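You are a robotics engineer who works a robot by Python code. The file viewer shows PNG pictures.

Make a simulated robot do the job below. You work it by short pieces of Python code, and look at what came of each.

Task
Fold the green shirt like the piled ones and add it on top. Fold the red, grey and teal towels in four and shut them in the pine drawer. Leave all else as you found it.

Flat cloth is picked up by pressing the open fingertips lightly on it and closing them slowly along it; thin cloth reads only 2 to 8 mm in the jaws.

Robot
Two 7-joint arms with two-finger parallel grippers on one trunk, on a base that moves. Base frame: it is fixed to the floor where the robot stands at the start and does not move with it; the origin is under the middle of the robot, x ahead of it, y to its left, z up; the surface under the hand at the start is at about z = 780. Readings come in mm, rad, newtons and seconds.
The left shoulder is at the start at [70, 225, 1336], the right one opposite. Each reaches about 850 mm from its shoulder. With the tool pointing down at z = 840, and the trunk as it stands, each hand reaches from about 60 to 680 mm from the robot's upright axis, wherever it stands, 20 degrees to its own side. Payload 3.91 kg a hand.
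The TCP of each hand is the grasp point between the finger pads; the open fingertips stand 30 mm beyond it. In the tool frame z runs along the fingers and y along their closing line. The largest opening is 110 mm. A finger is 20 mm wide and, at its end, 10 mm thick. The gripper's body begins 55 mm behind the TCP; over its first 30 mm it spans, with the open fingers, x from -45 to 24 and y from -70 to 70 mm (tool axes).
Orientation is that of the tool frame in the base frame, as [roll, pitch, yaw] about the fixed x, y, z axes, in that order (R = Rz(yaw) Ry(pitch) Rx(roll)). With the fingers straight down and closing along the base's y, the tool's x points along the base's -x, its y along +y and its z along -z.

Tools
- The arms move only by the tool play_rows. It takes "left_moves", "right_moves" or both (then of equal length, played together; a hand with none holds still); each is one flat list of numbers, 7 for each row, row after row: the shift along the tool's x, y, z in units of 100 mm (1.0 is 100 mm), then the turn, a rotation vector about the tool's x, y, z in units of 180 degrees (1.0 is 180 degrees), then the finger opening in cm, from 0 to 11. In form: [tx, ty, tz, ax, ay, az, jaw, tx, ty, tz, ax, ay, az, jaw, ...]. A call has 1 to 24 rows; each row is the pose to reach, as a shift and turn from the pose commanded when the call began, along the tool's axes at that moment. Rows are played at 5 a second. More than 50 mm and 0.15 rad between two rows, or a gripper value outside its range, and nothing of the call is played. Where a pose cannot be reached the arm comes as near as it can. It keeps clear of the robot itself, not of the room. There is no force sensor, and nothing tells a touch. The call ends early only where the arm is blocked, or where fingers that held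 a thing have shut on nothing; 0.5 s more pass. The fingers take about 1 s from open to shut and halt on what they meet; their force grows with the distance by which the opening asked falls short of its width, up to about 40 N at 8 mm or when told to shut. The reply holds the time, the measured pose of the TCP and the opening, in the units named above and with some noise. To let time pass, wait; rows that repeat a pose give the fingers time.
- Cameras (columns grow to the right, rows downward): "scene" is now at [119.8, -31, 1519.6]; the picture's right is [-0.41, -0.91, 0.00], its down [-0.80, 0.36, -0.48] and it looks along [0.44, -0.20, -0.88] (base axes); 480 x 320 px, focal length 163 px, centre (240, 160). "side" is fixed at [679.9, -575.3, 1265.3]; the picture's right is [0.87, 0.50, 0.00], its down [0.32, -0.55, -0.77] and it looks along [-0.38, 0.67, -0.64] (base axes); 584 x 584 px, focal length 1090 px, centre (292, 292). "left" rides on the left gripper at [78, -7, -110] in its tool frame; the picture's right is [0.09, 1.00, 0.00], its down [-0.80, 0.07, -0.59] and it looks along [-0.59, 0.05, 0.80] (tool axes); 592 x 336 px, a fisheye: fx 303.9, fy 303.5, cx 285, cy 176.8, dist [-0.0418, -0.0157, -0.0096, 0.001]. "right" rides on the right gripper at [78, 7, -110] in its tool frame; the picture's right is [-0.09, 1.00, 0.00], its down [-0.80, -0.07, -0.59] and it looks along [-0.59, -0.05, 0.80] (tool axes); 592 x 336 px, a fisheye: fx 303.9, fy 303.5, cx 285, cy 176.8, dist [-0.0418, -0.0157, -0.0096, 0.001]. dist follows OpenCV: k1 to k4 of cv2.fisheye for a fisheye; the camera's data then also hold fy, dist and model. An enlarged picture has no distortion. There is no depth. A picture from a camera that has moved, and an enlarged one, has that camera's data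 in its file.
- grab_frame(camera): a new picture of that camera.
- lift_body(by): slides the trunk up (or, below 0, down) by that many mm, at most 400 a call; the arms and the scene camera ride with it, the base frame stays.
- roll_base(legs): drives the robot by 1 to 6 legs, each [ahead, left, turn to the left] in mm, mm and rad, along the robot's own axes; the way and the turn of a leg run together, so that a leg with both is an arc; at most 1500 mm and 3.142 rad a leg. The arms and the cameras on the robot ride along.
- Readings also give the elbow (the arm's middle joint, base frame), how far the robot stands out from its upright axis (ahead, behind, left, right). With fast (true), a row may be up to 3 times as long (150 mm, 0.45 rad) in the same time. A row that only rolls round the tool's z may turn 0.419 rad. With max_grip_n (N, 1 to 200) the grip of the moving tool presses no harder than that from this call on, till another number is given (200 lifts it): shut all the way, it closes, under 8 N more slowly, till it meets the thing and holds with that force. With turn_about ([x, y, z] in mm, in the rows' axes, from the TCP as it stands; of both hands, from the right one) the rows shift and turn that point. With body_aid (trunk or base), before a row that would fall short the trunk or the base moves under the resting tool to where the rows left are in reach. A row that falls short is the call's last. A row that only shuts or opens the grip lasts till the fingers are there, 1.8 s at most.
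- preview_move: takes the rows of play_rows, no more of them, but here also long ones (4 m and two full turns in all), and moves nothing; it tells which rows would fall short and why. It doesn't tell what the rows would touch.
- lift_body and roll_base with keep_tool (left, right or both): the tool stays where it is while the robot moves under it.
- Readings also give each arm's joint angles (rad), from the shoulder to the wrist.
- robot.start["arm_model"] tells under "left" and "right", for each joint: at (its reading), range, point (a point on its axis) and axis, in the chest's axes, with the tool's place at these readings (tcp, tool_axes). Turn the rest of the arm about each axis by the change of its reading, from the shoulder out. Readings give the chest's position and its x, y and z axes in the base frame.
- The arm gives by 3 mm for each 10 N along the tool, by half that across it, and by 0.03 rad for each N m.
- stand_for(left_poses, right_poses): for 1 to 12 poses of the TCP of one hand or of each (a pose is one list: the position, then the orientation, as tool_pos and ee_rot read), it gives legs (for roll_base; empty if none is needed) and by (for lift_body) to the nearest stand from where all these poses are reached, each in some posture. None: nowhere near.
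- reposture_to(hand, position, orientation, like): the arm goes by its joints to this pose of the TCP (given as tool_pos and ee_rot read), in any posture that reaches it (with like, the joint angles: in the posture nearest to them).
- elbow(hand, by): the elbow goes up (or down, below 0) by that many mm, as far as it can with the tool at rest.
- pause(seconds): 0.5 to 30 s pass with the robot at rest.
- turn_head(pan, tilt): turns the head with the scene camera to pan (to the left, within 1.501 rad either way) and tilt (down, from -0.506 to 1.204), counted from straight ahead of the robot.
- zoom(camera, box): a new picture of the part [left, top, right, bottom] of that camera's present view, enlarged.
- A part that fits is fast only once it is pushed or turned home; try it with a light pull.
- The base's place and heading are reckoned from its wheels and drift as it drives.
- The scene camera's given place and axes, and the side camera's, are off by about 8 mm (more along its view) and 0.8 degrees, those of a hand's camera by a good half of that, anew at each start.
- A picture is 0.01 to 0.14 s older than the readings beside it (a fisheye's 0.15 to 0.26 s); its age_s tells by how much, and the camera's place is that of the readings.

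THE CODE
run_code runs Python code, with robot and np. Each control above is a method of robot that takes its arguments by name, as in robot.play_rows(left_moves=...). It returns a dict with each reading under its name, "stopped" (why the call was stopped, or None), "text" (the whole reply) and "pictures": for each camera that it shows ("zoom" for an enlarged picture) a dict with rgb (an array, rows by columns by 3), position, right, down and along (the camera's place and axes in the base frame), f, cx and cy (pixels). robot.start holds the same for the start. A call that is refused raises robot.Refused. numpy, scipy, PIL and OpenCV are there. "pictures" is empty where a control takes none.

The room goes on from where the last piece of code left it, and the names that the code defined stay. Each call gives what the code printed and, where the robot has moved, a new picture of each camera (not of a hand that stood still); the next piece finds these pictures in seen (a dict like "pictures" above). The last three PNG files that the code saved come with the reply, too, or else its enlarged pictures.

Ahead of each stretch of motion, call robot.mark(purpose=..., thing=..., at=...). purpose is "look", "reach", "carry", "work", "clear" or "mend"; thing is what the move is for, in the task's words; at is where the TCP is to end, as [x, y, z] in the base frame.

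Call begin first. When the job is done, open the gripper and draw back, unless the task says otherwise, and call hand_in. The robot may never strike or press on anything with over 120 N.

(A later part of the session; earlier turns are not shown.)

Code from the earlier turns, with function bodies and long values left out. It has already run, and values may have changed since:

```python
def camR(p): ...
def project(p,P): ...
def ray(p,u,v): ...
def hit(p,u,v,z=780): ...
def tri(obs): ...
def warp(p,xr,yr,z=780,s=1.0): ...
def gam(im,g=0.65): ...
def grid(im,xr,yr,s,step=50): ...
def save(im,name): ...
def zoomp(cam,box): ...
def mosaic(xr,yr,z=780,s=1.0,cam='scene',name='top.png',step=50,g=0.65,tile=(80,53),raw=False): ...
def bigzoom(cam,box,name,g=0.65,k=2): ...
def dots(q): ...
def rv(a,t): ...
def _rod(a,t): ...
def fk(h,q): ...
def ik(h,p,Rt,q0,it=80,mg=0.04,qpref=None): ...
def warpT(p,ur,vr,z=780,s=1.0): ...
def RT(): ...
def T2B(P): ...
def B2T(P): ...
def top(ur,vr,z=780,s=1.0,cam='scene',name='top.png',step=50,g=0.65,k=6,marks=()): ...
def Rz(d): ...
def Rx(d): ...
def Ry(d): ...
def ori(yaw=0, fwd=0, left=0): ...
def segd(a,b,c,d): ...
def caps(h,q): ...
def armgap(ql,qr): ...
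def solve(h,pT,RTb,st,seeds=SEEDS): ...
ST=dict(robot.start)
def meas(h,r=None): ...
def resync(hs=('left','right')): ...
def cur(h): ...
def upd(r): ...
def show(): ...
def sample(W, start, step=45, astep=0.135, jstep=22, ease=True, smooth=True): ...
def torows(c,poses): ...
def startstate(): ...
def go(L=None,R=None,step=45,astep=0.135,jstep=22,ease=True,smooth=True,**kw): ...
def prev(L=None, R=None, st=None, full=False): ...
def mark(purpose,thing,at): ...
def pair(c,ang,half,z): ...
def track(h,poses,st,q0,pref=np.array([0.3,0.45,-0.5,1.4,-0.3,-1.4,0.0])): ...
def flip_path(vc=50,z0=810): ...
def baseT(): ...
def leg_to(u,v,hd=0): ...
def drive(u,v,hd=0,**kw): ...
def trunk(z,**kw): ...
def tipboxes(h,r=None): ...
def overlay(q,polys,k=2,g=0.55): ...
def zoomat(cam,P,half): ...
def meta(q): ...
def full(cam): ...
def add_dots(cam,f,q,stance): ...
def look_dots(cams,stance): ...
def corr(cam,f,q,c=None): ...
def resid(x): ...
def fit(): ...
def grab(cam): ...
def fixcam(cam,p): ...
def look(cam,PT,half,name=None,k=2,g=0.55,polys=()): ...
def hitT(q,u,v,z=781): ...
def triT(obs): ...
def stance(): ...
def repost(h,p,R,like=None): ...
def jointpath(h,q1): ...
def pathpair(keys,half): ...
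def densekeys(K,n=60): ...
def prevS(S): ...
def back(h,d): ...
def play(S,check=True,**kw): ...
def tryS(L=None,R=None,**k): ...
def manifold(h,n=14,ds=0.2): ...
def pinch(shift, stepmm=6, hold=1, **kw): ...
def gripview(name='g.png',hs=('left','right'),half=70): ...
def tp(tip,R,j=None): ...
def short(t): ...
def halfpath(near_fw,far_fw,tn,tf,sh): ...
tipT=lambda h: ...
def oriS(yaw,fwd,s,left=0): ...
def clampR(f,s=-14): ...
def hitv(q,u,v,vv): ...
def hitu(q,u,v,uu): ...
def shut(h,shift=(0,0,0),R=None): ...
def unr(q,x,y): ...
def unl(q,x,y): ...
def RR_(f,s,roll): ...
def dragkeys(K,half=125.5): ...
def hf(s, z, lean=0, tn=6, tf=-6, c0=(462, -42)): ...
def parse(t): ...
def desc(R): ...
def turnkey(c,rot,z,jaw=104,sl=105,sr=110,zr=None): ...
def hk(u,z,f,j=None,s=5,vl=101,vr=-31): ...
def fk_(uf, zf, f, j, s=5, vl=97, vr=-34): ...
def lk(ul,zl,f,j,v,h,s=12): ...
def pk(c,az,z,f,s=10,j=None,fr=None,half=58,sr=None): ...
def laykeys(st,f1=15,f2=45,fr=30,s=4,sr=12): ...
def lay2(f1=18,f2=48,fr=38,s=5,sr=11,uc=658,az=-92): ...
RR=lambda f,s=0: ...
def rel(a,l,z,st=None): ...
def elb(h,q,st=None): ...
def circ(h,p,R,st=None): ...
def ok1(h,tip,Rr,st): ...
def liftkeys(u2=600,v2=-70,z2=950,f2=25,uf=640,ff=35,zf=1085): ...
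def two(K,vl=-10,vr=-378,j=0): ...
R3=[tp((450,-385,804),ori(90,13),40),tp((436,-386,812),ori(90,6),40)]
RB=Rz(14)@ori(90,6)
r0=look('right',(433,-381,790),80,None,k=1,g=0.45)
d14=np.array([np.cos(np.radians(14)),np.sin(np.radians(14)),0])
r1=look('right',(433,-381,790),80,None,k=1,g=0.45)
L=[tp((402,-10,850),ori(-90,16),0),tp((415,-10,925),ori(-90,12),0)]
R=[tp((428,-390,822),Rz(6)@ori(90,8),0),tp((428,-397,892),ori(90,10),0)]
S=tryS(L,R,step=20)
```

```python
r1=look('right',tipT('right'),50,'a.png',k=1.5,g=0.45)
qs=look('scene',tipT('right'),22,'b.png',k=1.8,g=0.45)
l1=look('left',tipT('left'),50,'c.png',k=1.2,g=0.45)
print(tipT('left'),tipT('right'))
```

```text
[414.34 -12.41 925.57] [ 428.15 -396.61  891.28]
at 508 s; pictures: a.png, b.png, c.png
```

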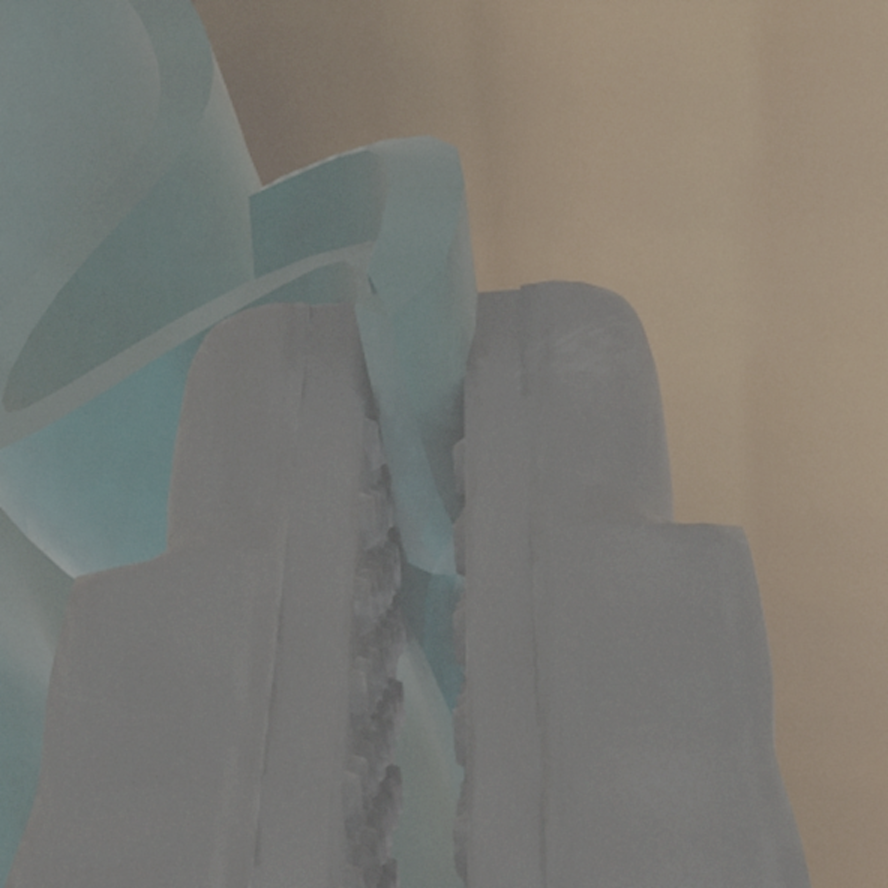

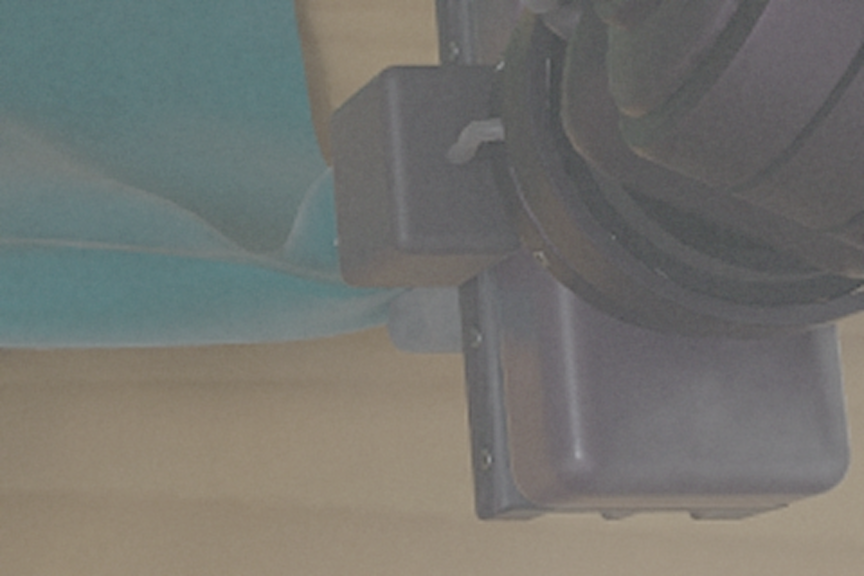

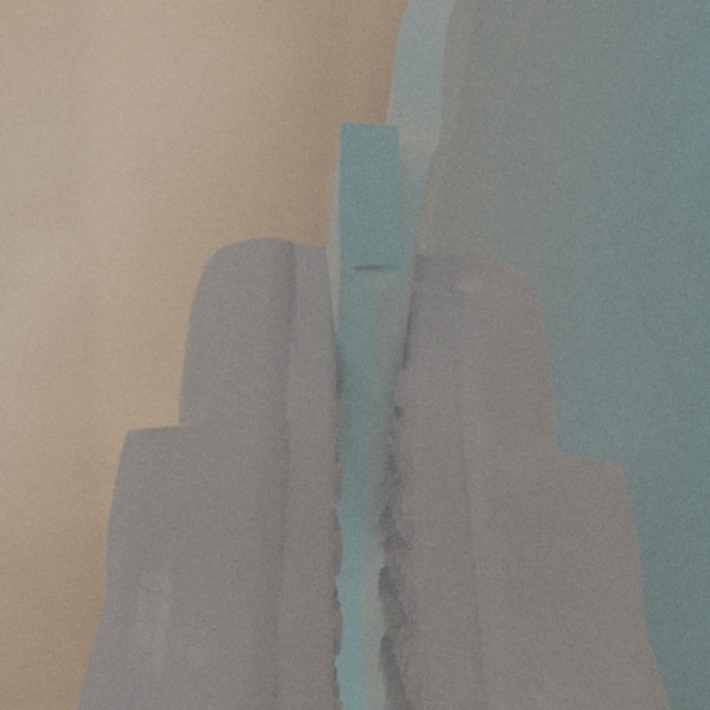

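```python
K=[(455,908,457,890,0),(495,880,495,866,-14),(524,842,523,836,-24),(534,815,533,813,-28)]
S=tryS(*two(K,vl=-13,vr=-394),step=16)
mark('work','teal towel',(548,-203,840))
play(S); show()
c=top((340,720),(-460,60),z=786,s=1.9,cam='scene',name='c.png',step=20,g=0.45)
gripview('g.png',half=130)
```

```text
13 left hand would fall short: row 5, 6, 7, 8, 9, 10, 11, 12, 13 (row 5: joint 6 at its end (1 is at the shoulder); short by 5.0 mm and 0.017 rad; another posture of the arm reaches the last pose; with body_aid the robot looks for a place from which the rows are in reach)
left hand would fall short: row 5, 6, 7, 8, 9, 10, 11, 12, 13 (row 5: joint 6 at its end (1 is at the shoulder); short by 5.0 mm and 0.017 rad; another posture of the arm reaches the last pose; with body_aid the robot looks for a place from which the rows are in reach)
Traceback (most recent call last):
  File "code211", line 4, in <module>
    play(S); show()
    ~~~~^^^
  File "code36", line 6, in play
    if 'every row is in reach' not in t: print(t); raise RuntimeError('preview failed, nothing moved')
                                                   ^^^^^^^^^^^^^^^^^^^^^^^^^^^^^^^^^^^^^^^^^^^^^^^^^^^
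RuntimeError: preview failed, nothing moved
at 508 s; pictures: scene, side
```

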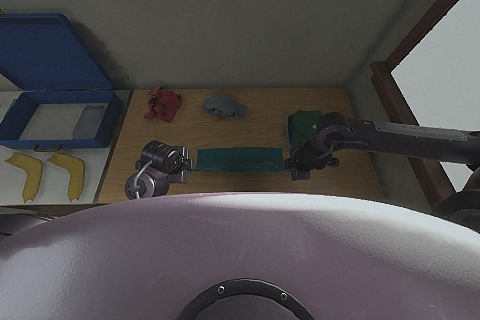

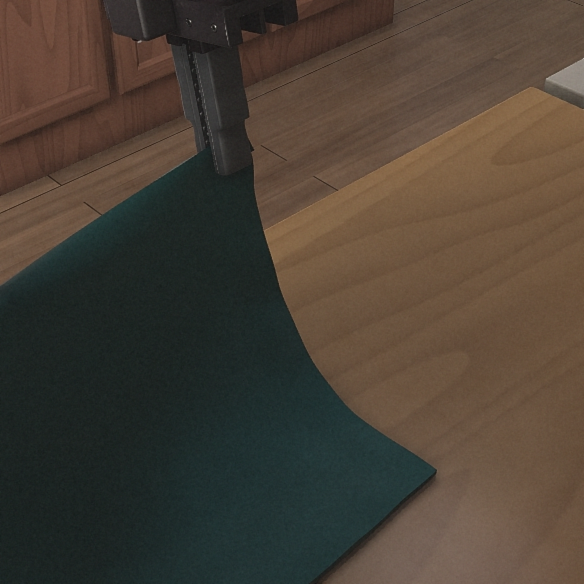

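```python
for fs in [(8,2,-8,-20),(8,2,-6,-14),(8,4,0,-8)]:
    K=[(455,908,457,890,fs[0]),(495,880,495,866,fs[1]),(524,842,523,836,fs[2]),(534,815,533,813,fs[3])]
    print(fs,end=' '); S=tryS(*two(K+[(536,802,534,802,fs[3]-3)],vl=-13,vr=-394),step=16)
```

```text
(8, 2, -8, -20) 14 every row is in reach
(8, 2, -6, -14) 14 every row is in reach
(8, 4, 0, -8) 13 every row is in reach
at 508 s; pictures: scene, side
```

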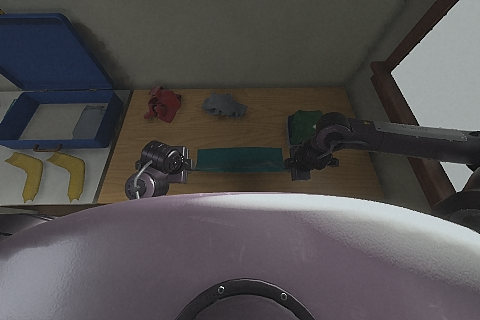

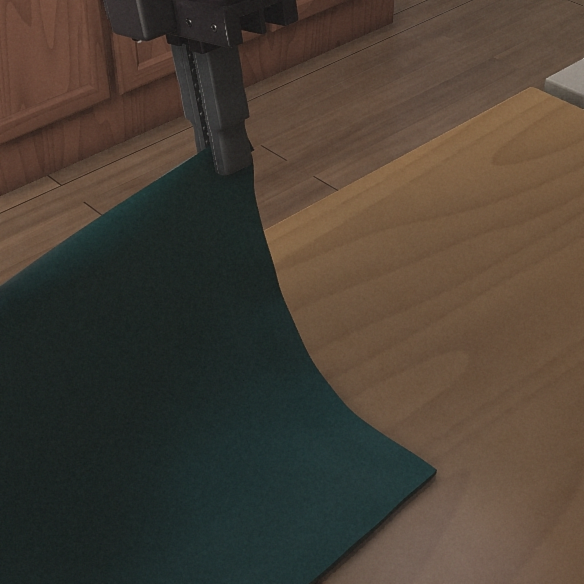

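```python
K=[(455,908,457,890,8),(495,880,495,866,2),(524,842,523,836,-8),(534,815,533,813,-20)]
S=tryS(*two(K,vl=-13,vr=-394),step=16)
mark('work','teal towel',(548,-203,840))
play(S); show()
c=top((340,720),(-460,60),z=786,s=1.9,cam='scene',name='c.png',step=20,g=0.45)
gripview('g.png',half=130)
```

```text
13 every row is in reach
left T [543.5 -13.6 843.2] d [-0.7 -0.6  0. ] jaw 3.9 q [0.234, -0.108, 0.082, 1.393, -0.346, -1.988, -1.267]
right T [ 543.9 -393.2  840. ] d [ 0.7  0.8 -1.2] jaw 4.3 q [1.312, 0.452, -1.911, 1.164, -1.319, 0.192, 0.728]
t 510.7 base [  87. -208.] 0.0 chest z 1309.4 out [600.0, 260.0, 290.0, 420.0]
at 513 s; pictures: scene, right, left, side, c.png, g.png
```

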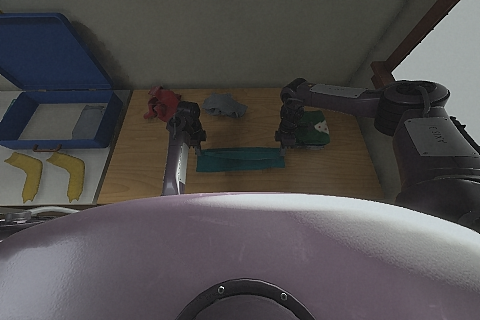

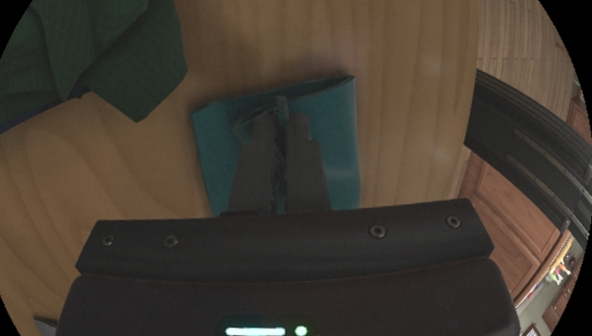

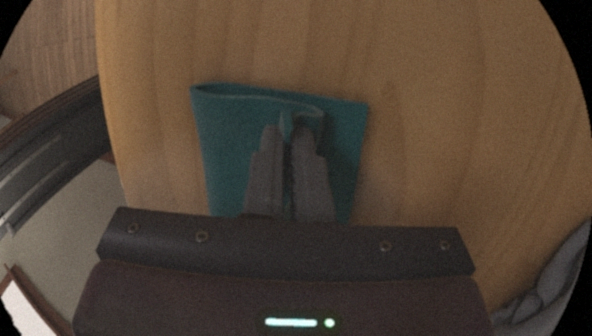

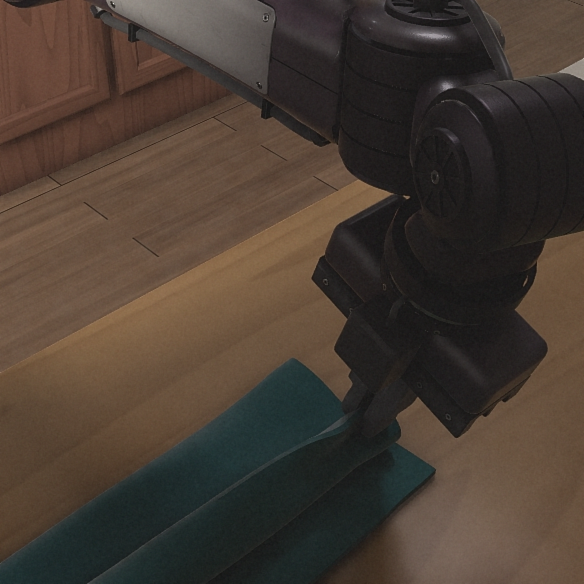

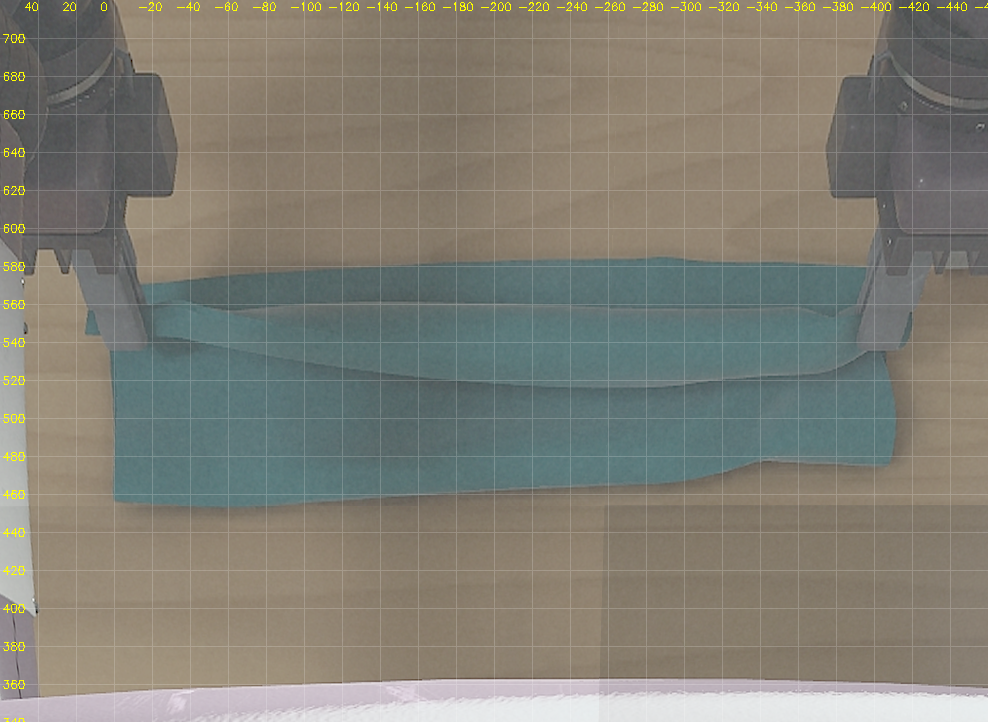

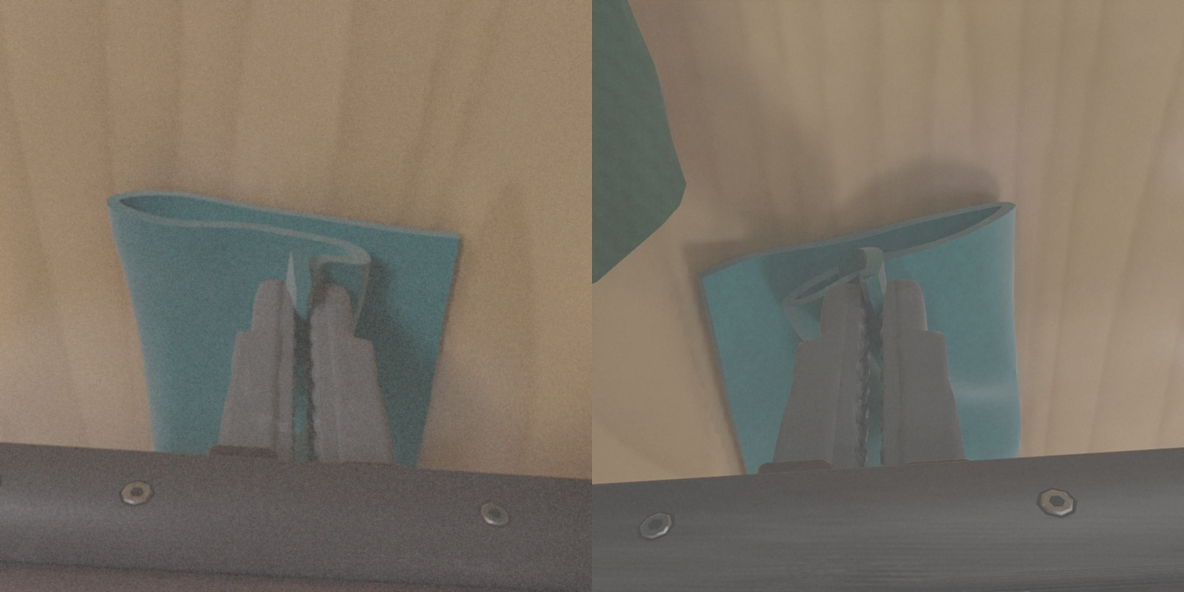

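```python
K=[(505,858,503,850,-4),(462,888,464,876,8),(425,868,432,858,12)]
S=tryS(*two(K,vl=-13,vr=-394),step=18)
K2=K+[(450,876,456,866,8),(492,858,490,850,0),(522,828,518,824,-10),(535,802,530,802,-20)]
print(short(prev(*two(K2,vl=-13,vr=-394))))
mark('mend','teal towel',(545,-203,830))
play(S); show()
gripview('g.png',half=130)
c=top((340,720),(-460,60),z=786,s=1.9,cam='scene',name='c.png',step=20,g=0.45)
```

```text
11 every row is in reach
OK
left T [418.1 -14.4 897.5] d [-0.7 -1.4  0.2] jaw 3.9 q [-0.515, 0.037, -0.023, 2.274, -0.463, -1.546, -1.07]
right T [ 426.3 -393.3  886.4] d [ 0.6  0.7 -0.9] jaw 4.3 q [1.333, 0.965, -1.984, 2.19, -1.023, -0.644, 1.098]
t 521.5 base [  87. -208.] 0.0 chest z 1309.9 out [390.0, 260.0, 290.0, 530.0]
at 522 s; pictures: scene, right, left, side, g.png, c.png
```

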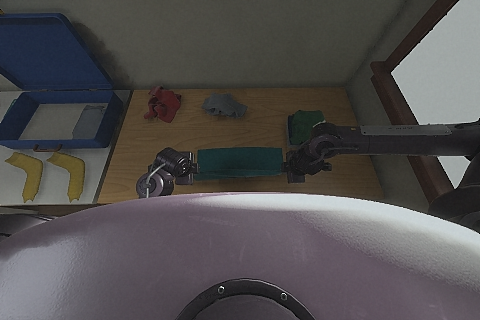

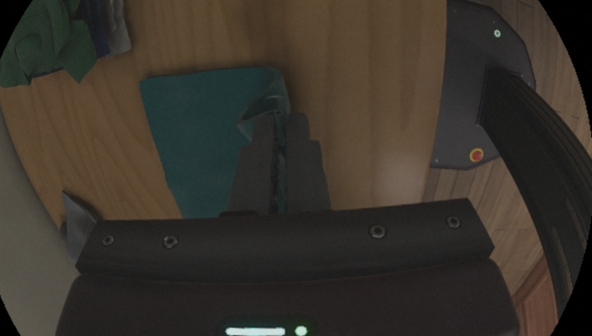

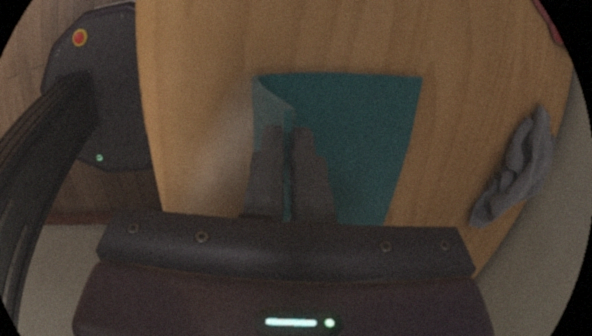

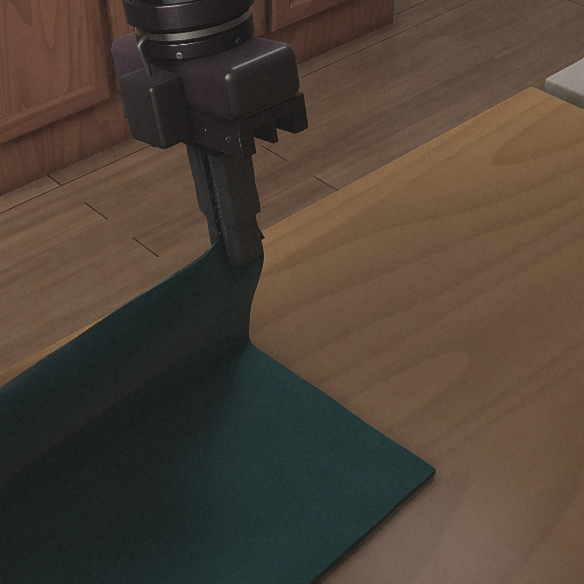

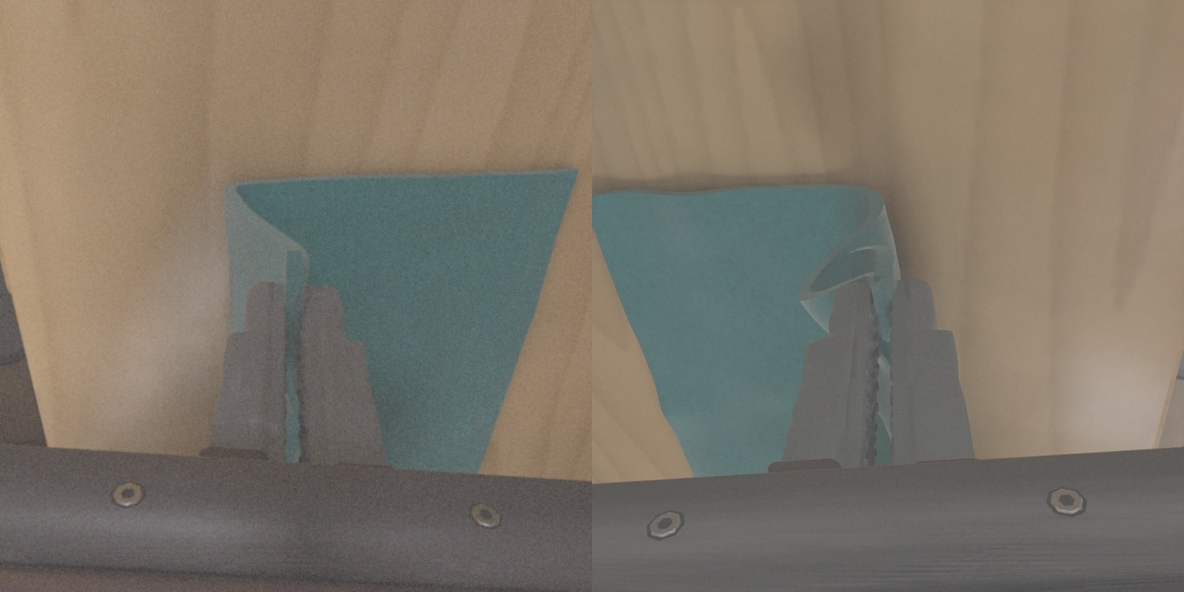

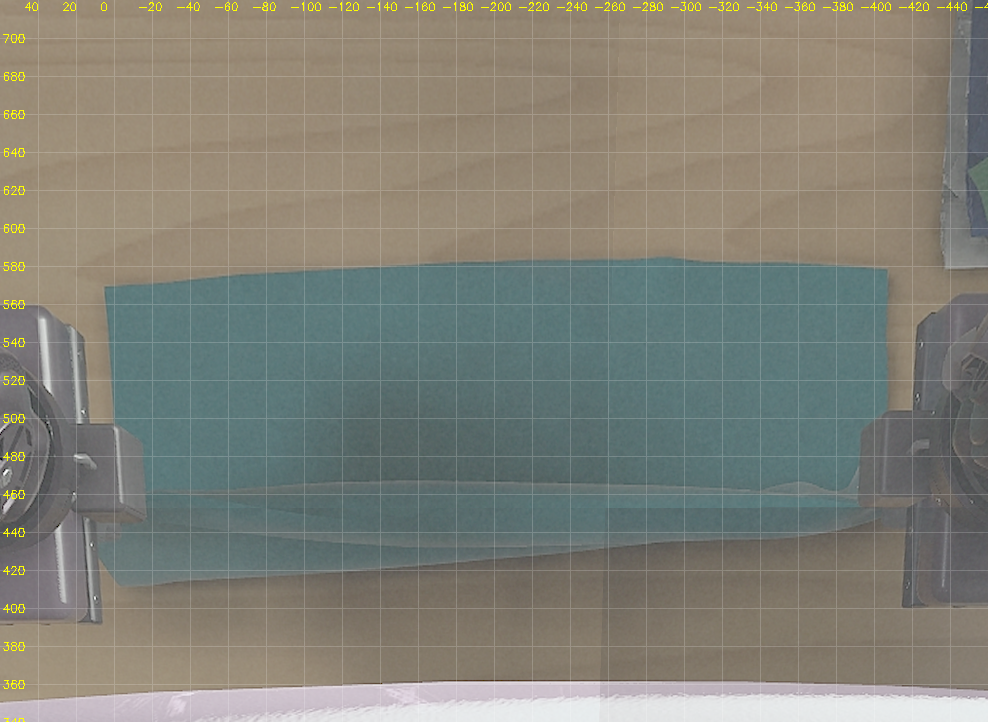

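```python
K=[(462,846,463,838,6),(500,818,496,815,-6),(522,805,516,804,-16),(537,801,531,801,-22)]
S=tryS(*two(K,vl=-13,vr=-394),step=15)
mark('work','teal towel',(547,-203,828))
play(S); show()
gripview('g.png',half=130)
c=top((340,720),(-460,60),z=788,s=1.9,cam='scene',name='c.png',step=20,g=0.45)
```

```text
11 every row is in reach
left T [548.5 -13.8 828.8] d [ 0.3 -0.8 -0. ] jaw 3.9 q [0.276, -0.101, 0.089, 1.293, -0.358, -1.965, -1.248]
right T [ 542.9 -393.   827.9] d [ 0.7  1.  -0.9] jaw 4.3 q [1.323, 0.396, -2.0, 1.096, -1.281, 0.278, 0.723]
t 524.9 base [  87. -208.] 0.0 chest z 1309.5 out [600.0, 260.0, 290.0, 400.0]
at 525 s; pictures: scene, right, left, side, g.png, c.png
```

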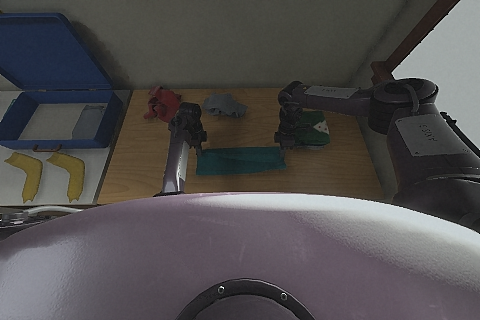

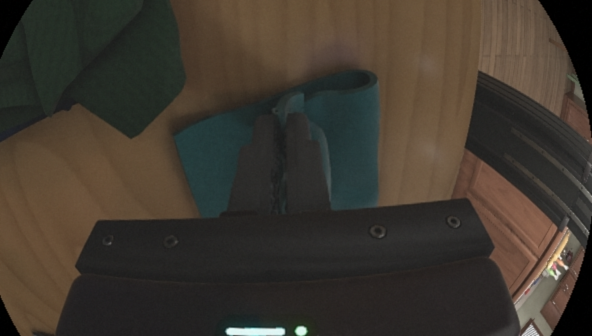

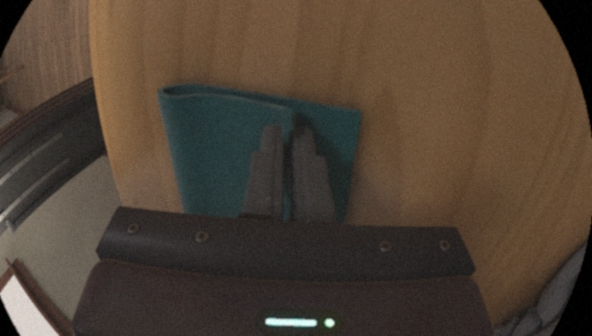

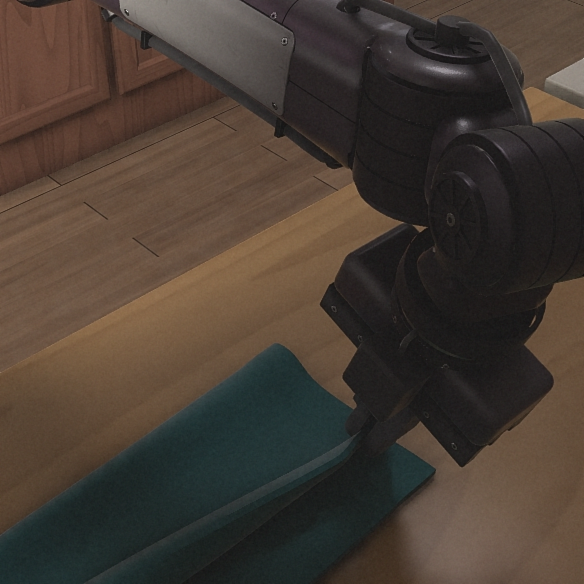

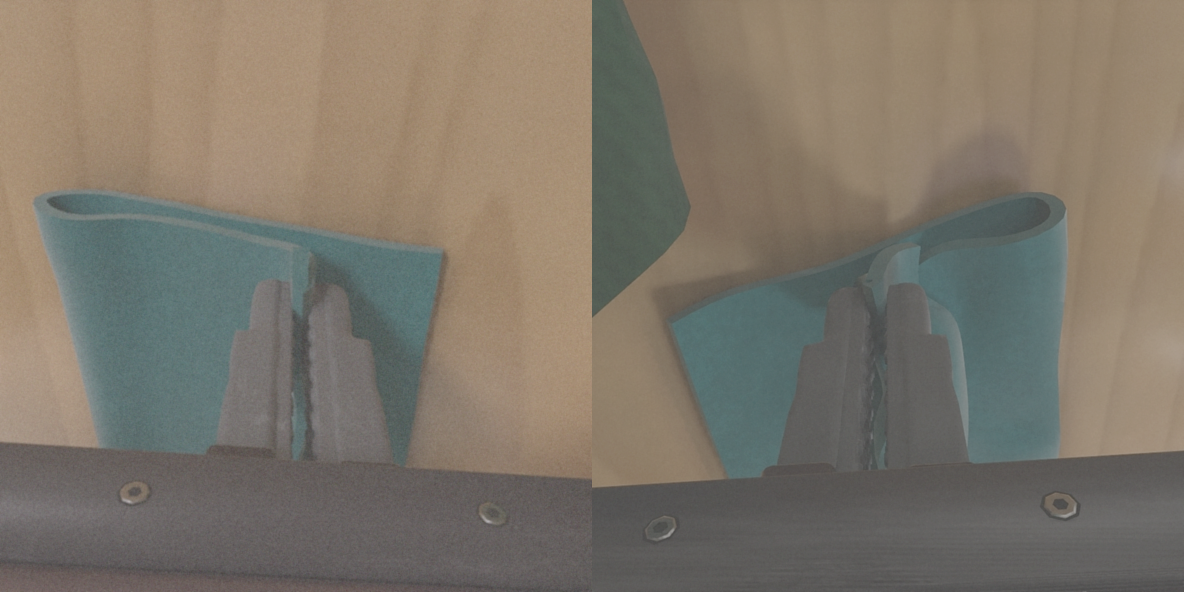

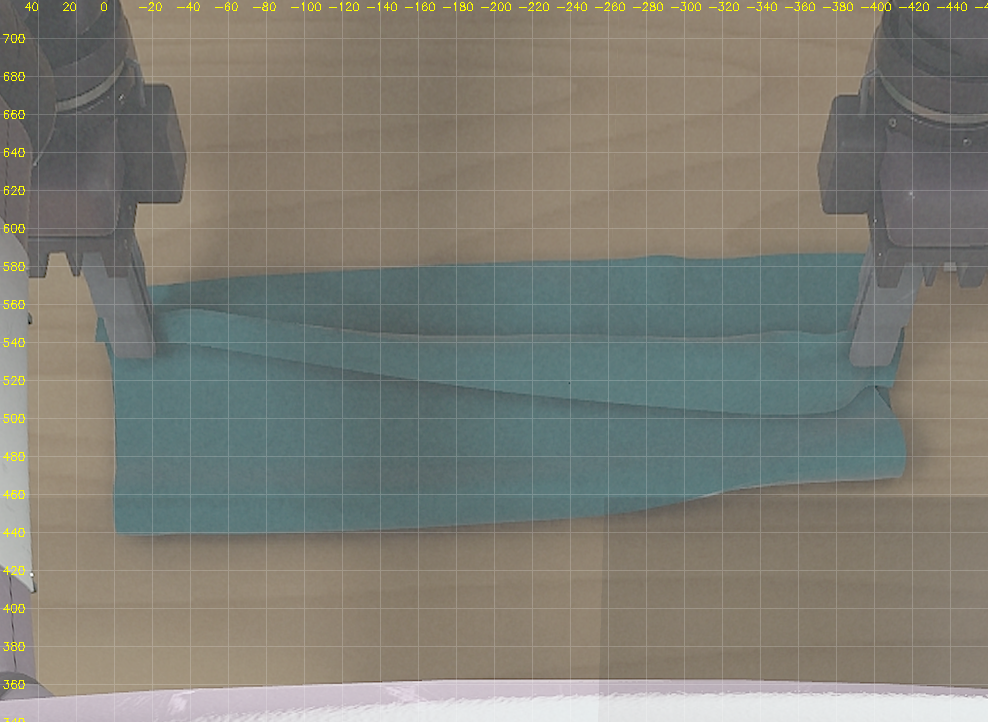

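```python
mark('clear','teal towel',(590,-203,860))
go(*two([(539,802,533,802,-22)],vl=-13,vr=-394,j=40),jstep=45)
gripview('g0.png',half=110)
go(*two([(556,806,550,806,-18),(582,812,578,812,-10),(585,835,580,835,-2)],vl=-13,vr=-394,j=40),step=14); show()
gripview('g.png',half=130)
c=top((340,720),(-460,60),z=788,s=1.9,cam='scene',name='c.png',step=20,g=0.45)
```

```text
left T [585.7 -13.7 864.9] d [-0.4 -0.7 -0.1] jaw 40.2 q [0.188, -0.073, 0.047, 1.541, -0.398, -1.773, -1.213]
right T [ 582.  -393.5  864.1] d [ 0.9  0.5 -0.9] jaw 40.2 q [1.41, 0.597, -1.937, 1.44, -1.121, -0.049, 0.857]
t 528.1 base [  87. -208.] 0.0 chest z 1309.5 out [560.0, 260.0, 290.0, 460.0]
at 528 s; pictures: scene, right, left, side, g0.png, g.png, c.png
```

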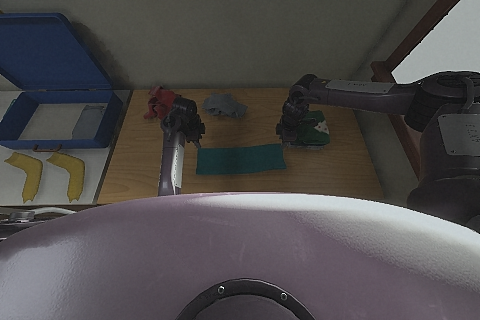

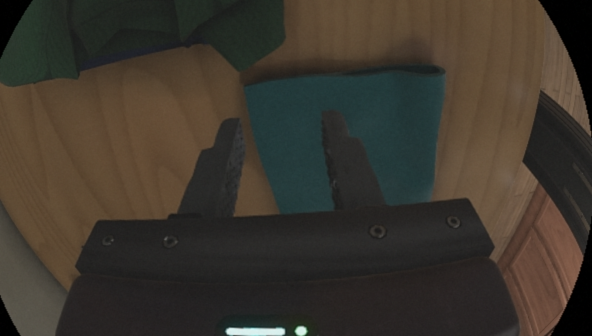

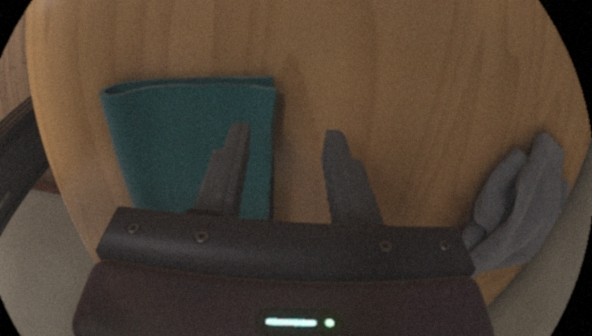

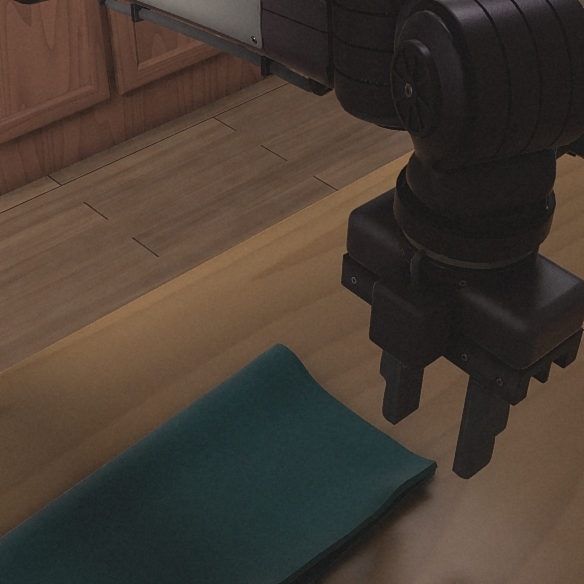

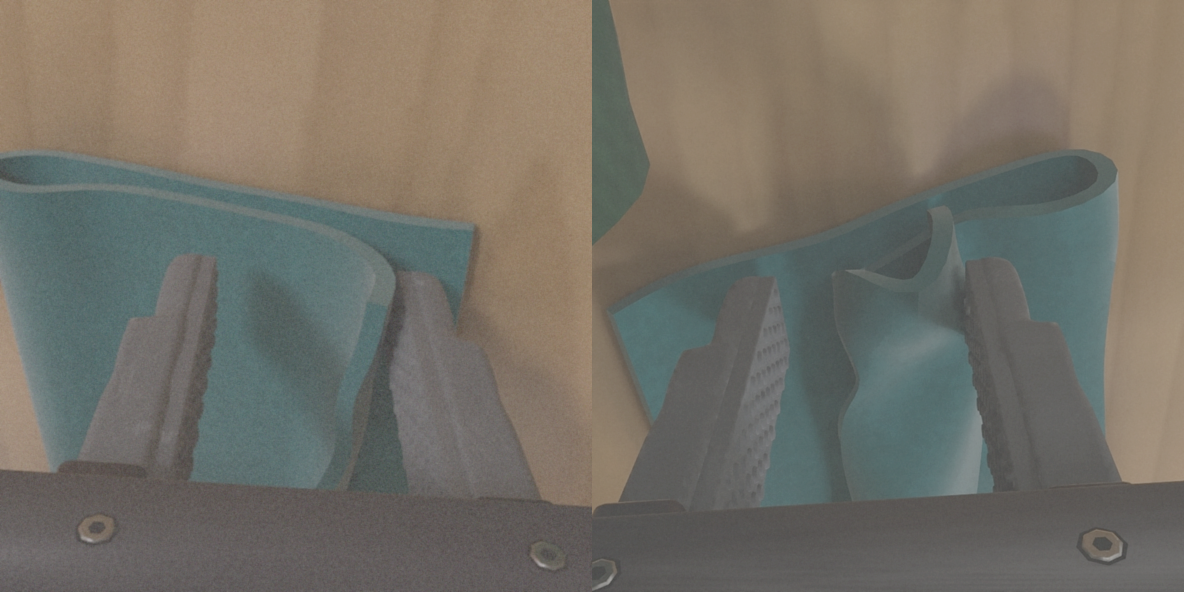

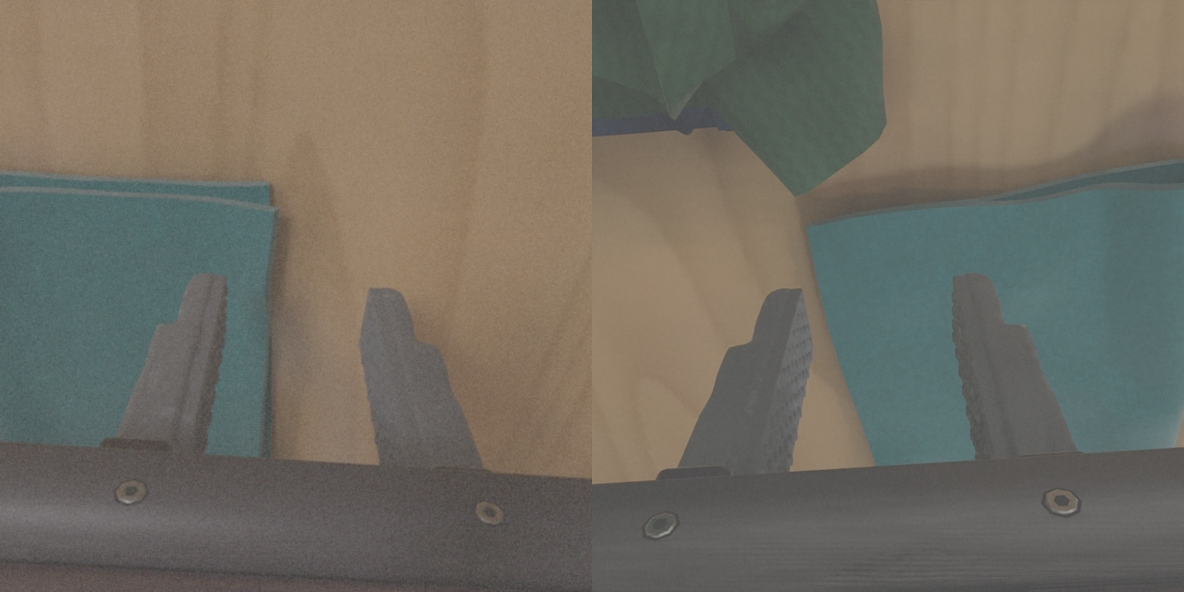

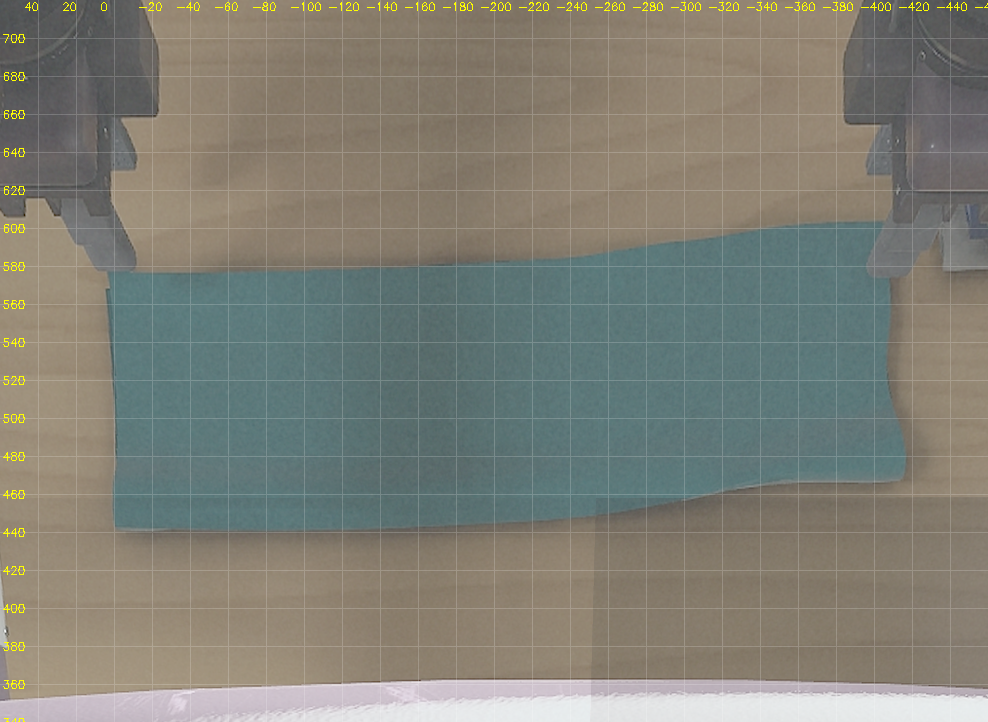

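```python
Rp=ori(0,8,5)
Rapp=[tp((560,-395,850),ori(55,4,2),46),tp((535,-393,812),Rp,46)]
def fold2(u0,v0,u1,v1,lf=-12,f=15,zap=932):
    vm=(v0+v1)/2
    return [tp((u0,v0+8,802),ori(0,9,4),0),tp((u0+(u1-u0)*0.25,(v0+vm)/2,868),ori(0,f,2),0),tp(((u0+u1)/2,vm,zap),ori(0,f+5,0),0),tp((u0+(u1-u0)*0.8,(vm+v1)/2-8,868),ori(0,f+3,lf*0.4),0),tp((u1,v1-24,816),ori(0,f,lf*0.8),0),tp((u1,v1,809),ori(0,f,lf),0)]
Lpark=[tp((520,60,860),ori(-70,5),40),tp((420,150,850),ori(-45,10),50)]
for lf,f in [(-15,15),(-8,20),(0,20),(0,10),(10,20)]:
    RR=Rapp+[tp((535,-393,785),Rp,46)]+fold2(535,-374,510,-36,lf,f)
    print(lf,f,end=' '); tryS(Lpark+[(None,None,None)]*(len(RR)-2),RR,step=45)
```

```text
-15 15 26 right hand would fall short: row 22, 23, 24 (row 22: the arm would meet the robot's body; short by 14.0 mm and 0.017 rad; no clear posture reaches the last pose from here; it does with the base 0.0 mm ahead and 100.0 to the left; it does with the tool turned by [0.489, -0.122, 0.14] rad about the base axes; with body_aid the robot looks for a place from which the rows are in reach)
-8 20 25 right hand would fall short: row 23, 24 (row 23: the arm would meet the robot's body; short by 6.0 mm and 0.0 rad; no clear posture reaches the last pose from here; it does with the base 71.0 mm ahead and 71.0 to the left; it does with the tool turned by [0.436, 0.262, 0.07] rad about the base axes; with body_aid the robot looks for a place from which the rows are in reach)
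0 20 25 every row is in reach
0 10 25 right hand would fall short: row 23, 24 (row 23: the arm would meet the robot's body; short by 45.0 mm and 0.035 rad; no clear posture reaches the last pose from here; it does with the base 71.0 mm ahead and 71.0 to the left; it does with the tool turned by [0.227, 0.122, 0.035] rad about the base axes; with body_aid the robot looks for a place from which the rows are in reach)
10 20 25 every row is in reach
at 528 s; pictures: scene, side
```

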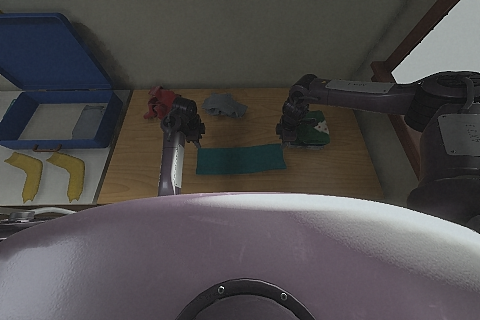

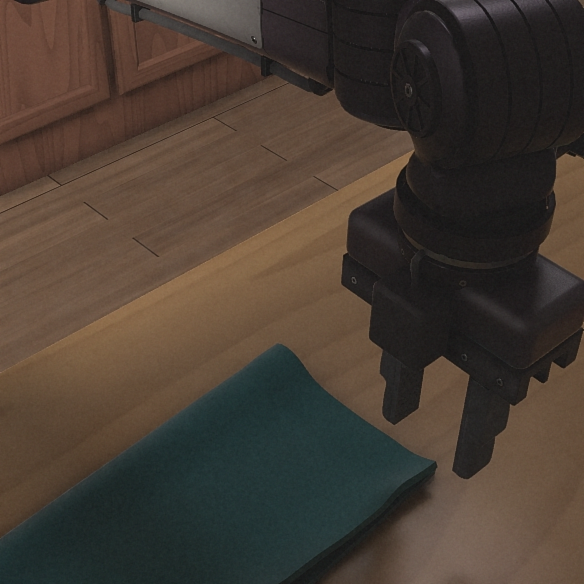

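```python
for hd in (12,18,24):
    st=(87,-208,hd,1310)
    for lf,f in [(-15,10),(-8,10)]:
        RR=[tp((560,-350,850),ori(55,4,2),46),tp((535,-393,812),Rp,46),tp((535,-393,785),Rp,46)]+[tp(p+30*R[:,2],ori(0,f,l),0) for (p,R,j),l in zip(fold2(535,-374,510,-36),(4,2,0,lf*.4,lf*.8,lf))]+[tp((510,10,815),ori(0,f,lf/2),40)]
        LL=[tp((420,200,850),ori(-45,10),50)]*len(RR)
        print(hd,lf,f,short(prev(LL,RR,st=st)))
    for name,Rh in [('down',ori(-90,0)),('f30',ori(-90,30)),('f50',ori(-90,50)),('f80',ori(-90,80))]:
        LL=[tp((400,150,850),ori(-90,10),50),tp((260,137,800),Rh,50),tp((290,137,685),Rh,50),tp((160,137,685),Rh,50),tp((30,137,685),Rh,50)]
        print('  handle',name,short(prev(LL,None,st=st)))
```

```text
12 -15 10 right: row 6, 7, 8, 9, 10 (row 6: joint 5, 7 at its end (1 is at the shoulder)
12 -8 10 right: row 6, 7, 8 (row 6: joint 5, 7 at its end (1 is at the shoulder)
  handle down left: row 3, 4, 5 (row 3: the arm would meet the robot's body
  handle f30 left: row 2, 3, 4, 5 (row 2: the arm would meet the robot's body
  handle f50 left: row 2, 3, 4, 5 (row 2: the arm would meet the robot's body
  handle f80 left: row 2, 3, 4, 5 (row 2: the arm would meet the robot's body
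18 -15 10 right: row 6, 7, 8, 9, 10 (row 6: joint 5, 7 at its end (1 is at the shoulder)
18 -8 10 right: row 6, 7, 8, 9, 10 (row 6: joint 5, 7 at its end (1 is at the shoulder)
  handle down OK
  handle f30 left: row 2, 3, 4, 5 (row 2: the arm would meet the robot's body
  handle f50 left: row 2, 3, 4, 5 (row 2: the arm would meet the robot's body
  handle f80 left: row 2, 3, 4, 5 (row 2: the arm would meet the robot's body
24 -15 10 right: row 6, 7, 8, 9, 10 (row 6: joint 5, 7 at its end (1 is at the shoulder)
24 -8 10 right: row 6, 7, 8, 9, 10 (row 6: joint 5, 7 at its end (1 is at the shoulder)
  handle down OK
  handle f30 left: row 2, 3, 4, 5 (row 2: the arm would meet the robot's body
  handle f50 left: row 2, 3, 4, 5 (row 2: the arm would meet the robot's body
  handle f80 left: row 2, 3 (row 2: the arm would meet the robot's body
at 528 s; pictures: scene, side
```

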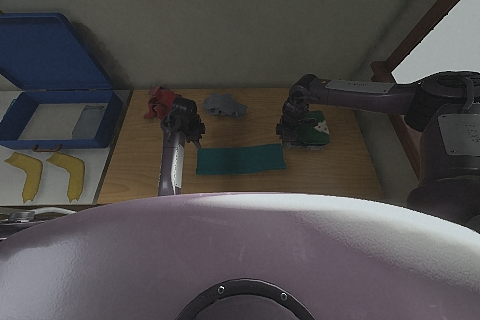

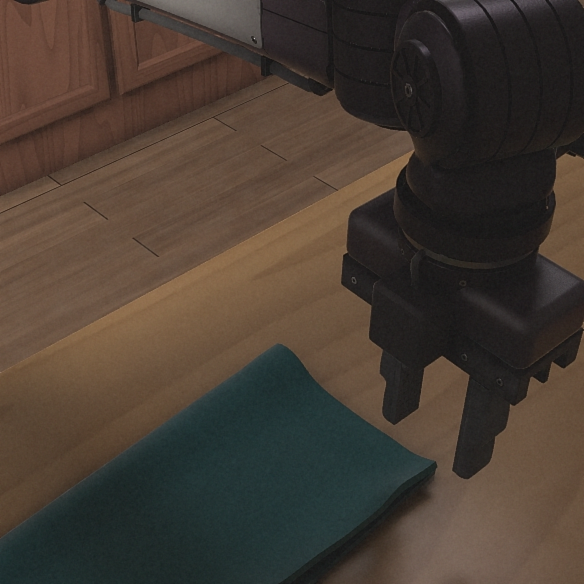

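```python
for hd in (30,40,50):
  for cz in (1310,1350):
    st=(87,-208,hd,cz)
    out=[]
    for name,Rh in [('f45',ori(-90,45)),('f60',ori(-90,60)),('f75',ori(-90,75))]:
        LL=[tp((400,150,850),ori(-80,20),50),tp((260,137,800),Rh,50),tp((295,137,682),Rh,50),tp((160,137,682),Rh,50),tp((35,137,682),Rh,50)]
        RR=[tp(rel(400,-300,900,st),Rz(hd)@ori(45,20))]*5
        out.append(name+':'+short(prev(LL,RR,st=st))[:50])
    print(hd,cz,out)
    LL=[tp((508,-10,830),ori(0,10,-5),50),tp((508,-10,785),ori(0,10,-5),50),tp((480,-100,990),ori(0,15),0),tp((240,20,990),ori(0,0),0),tp((220,0,850),ori(0,0),0),tp((220,150,665),ori(0,0,-20),0)]
    print('    carry',short(prev(LL,[RR[0]]*6,st=st)))
    seed=[0.1,0.4,-0.57,1.8,-0.3,-1.2,-0.5]
    RR=[tp((535,-393,812),Rp,46),tp((535,-393,785),Rp,46)]+fold2(535,-374,510,-36,-12,10)
    t=track('right',RR,st,seed); print('    fold2 IK',[round(x[1],1) for x in t],np.round(t[1][0],2),np.round(t[4][0],2),np.round(t[-1][0],2))
```

```text
30 1310 ['f45:OK', 'f60:OK', 'f75:OK']
    carry left: row 1, 2, 3, 4, 5, 6 (row 1: the arm would meet the robot's body
    fold2 IK [np.float64(0.0), np.float64(5.1), np.float64(0.5), np.float64(0.0), np.float64(0.0), np.float64(0.0), np.float64(0.0), np.float64(0.0)] [-0.05 -0.36  0.69  1.89  1.19 -1.43 -1.41] [-0.26  0.37 -0.29  2.3   0.26 -1.79  0.69] [ 0.25  0.06 -0.66  1.46 -0.23 -1.75  1.35]
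30 1350 ['f45:OK', 'f60:OK', 'f75:OK']
    carry left: row 4, 5 (row 4: the arm would meet the robot's body
    fold2 IK [np.float64(0.0), np.float64(0.0), np.float64(0.0), np.float64(0.0), np.float64(0.0), np.float64(0.0), np.float64(0.0), np.float64(0.0)] [-0.27 -0.3   0.82  1.84 -0.5  -1.31  0.17] [-0.32  0.32 -0.25  2.22  0.13 -1.66  0.77] [ 0.27  0.07 -0.69  1.34 -0.24 -1.64  1.4 ]
40 1310 ['f45:OK', 'f60:OK', 'f75:OK']
    carry left: row 1, 2, 3, 4, 5, 6 (row 1: the arm would meet the robot's body
    fold2 IK [np.float64(7.8), np.float64(0.0), np.float64(0.0), np.float64(0.0), np.float64(0.0), np.float64(0.0), np.float64(0.0), np.float64(0.0)] [-0.1  -0.36  1.32  1.94 -1.18 -1.4   0.54] [-0.5   0.25 -0.01  2.42  0.13 -1.73  0.72] [ 0.12  0.17 -0.5   1.62 -0.18 -1.77  1.34]
40 1350 ['f45:OK', 'f60:OK', 'f75:OK']
    carry left: row 1, 2, 3, 4, 5, 6 (row 1: the arm would meet the robot's body
    fold2 IK [np.float64(0.0), np.float64(0.0), np.float64(0.0), np.float64(0.0), np.float64(0.0), np.float64(0.0), np.float64(0.0), np.float64(0.0)] [-0.4  -0.16  0.97  1.82 -1.02 -1.15  0.76] [-0.54  0.2   0.03  2.33 -0.04 -1.6   0.83] [ 0.13  0.17 -0.53  1.5  -0.22 -1.66  1.4 ]
50 1310 ['f45:OK', 'f60:OK', 'f75:OK']
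    carry left: row 1, 2, 3, 4, 5, 6 (row 1: the arm would meet the robot's body
    fold2 IK [np.float64(0.0), np.float64(0.0), np.float64(0.0), np.float64(0.0), np.float64(28.5), np.float64(48.2), np.float64(51.9), np.float64(57.1)] [-0.94  0.23  0.8   1.96 -1.08 -0.69  1.49] [-0.76  1.14  0.39  2.44 -1.43 -0.76  2.96] [ 0.55  0.65 -0.97  1.51 -1.43 -0.91  2.96]
50 1350 ['f45:OK', 'f60:OK', 'f75:OK']
    carry left: row 1, 2, 3, 4, 5, 6 (row 1: the arm would meet the robot's body
    fold2 IK [np.float64(0.0), np.float64(0.0), np.float64(0.0), np.float64(0.0), np.float64(12.0), np.float64(27.1), np.float64(26.5), np.float64(30.2)] [-0.82  0.12  0.8   1.83 -0.99 -0.76  1.25] [-0.54  1.09  0.1   2.34 -1.43 -0.89  2.96] [ 0.53  0.55 -0.97  1.39 -1.43 -0.98  2.96]
at 528 s; pictures: scene, side
```

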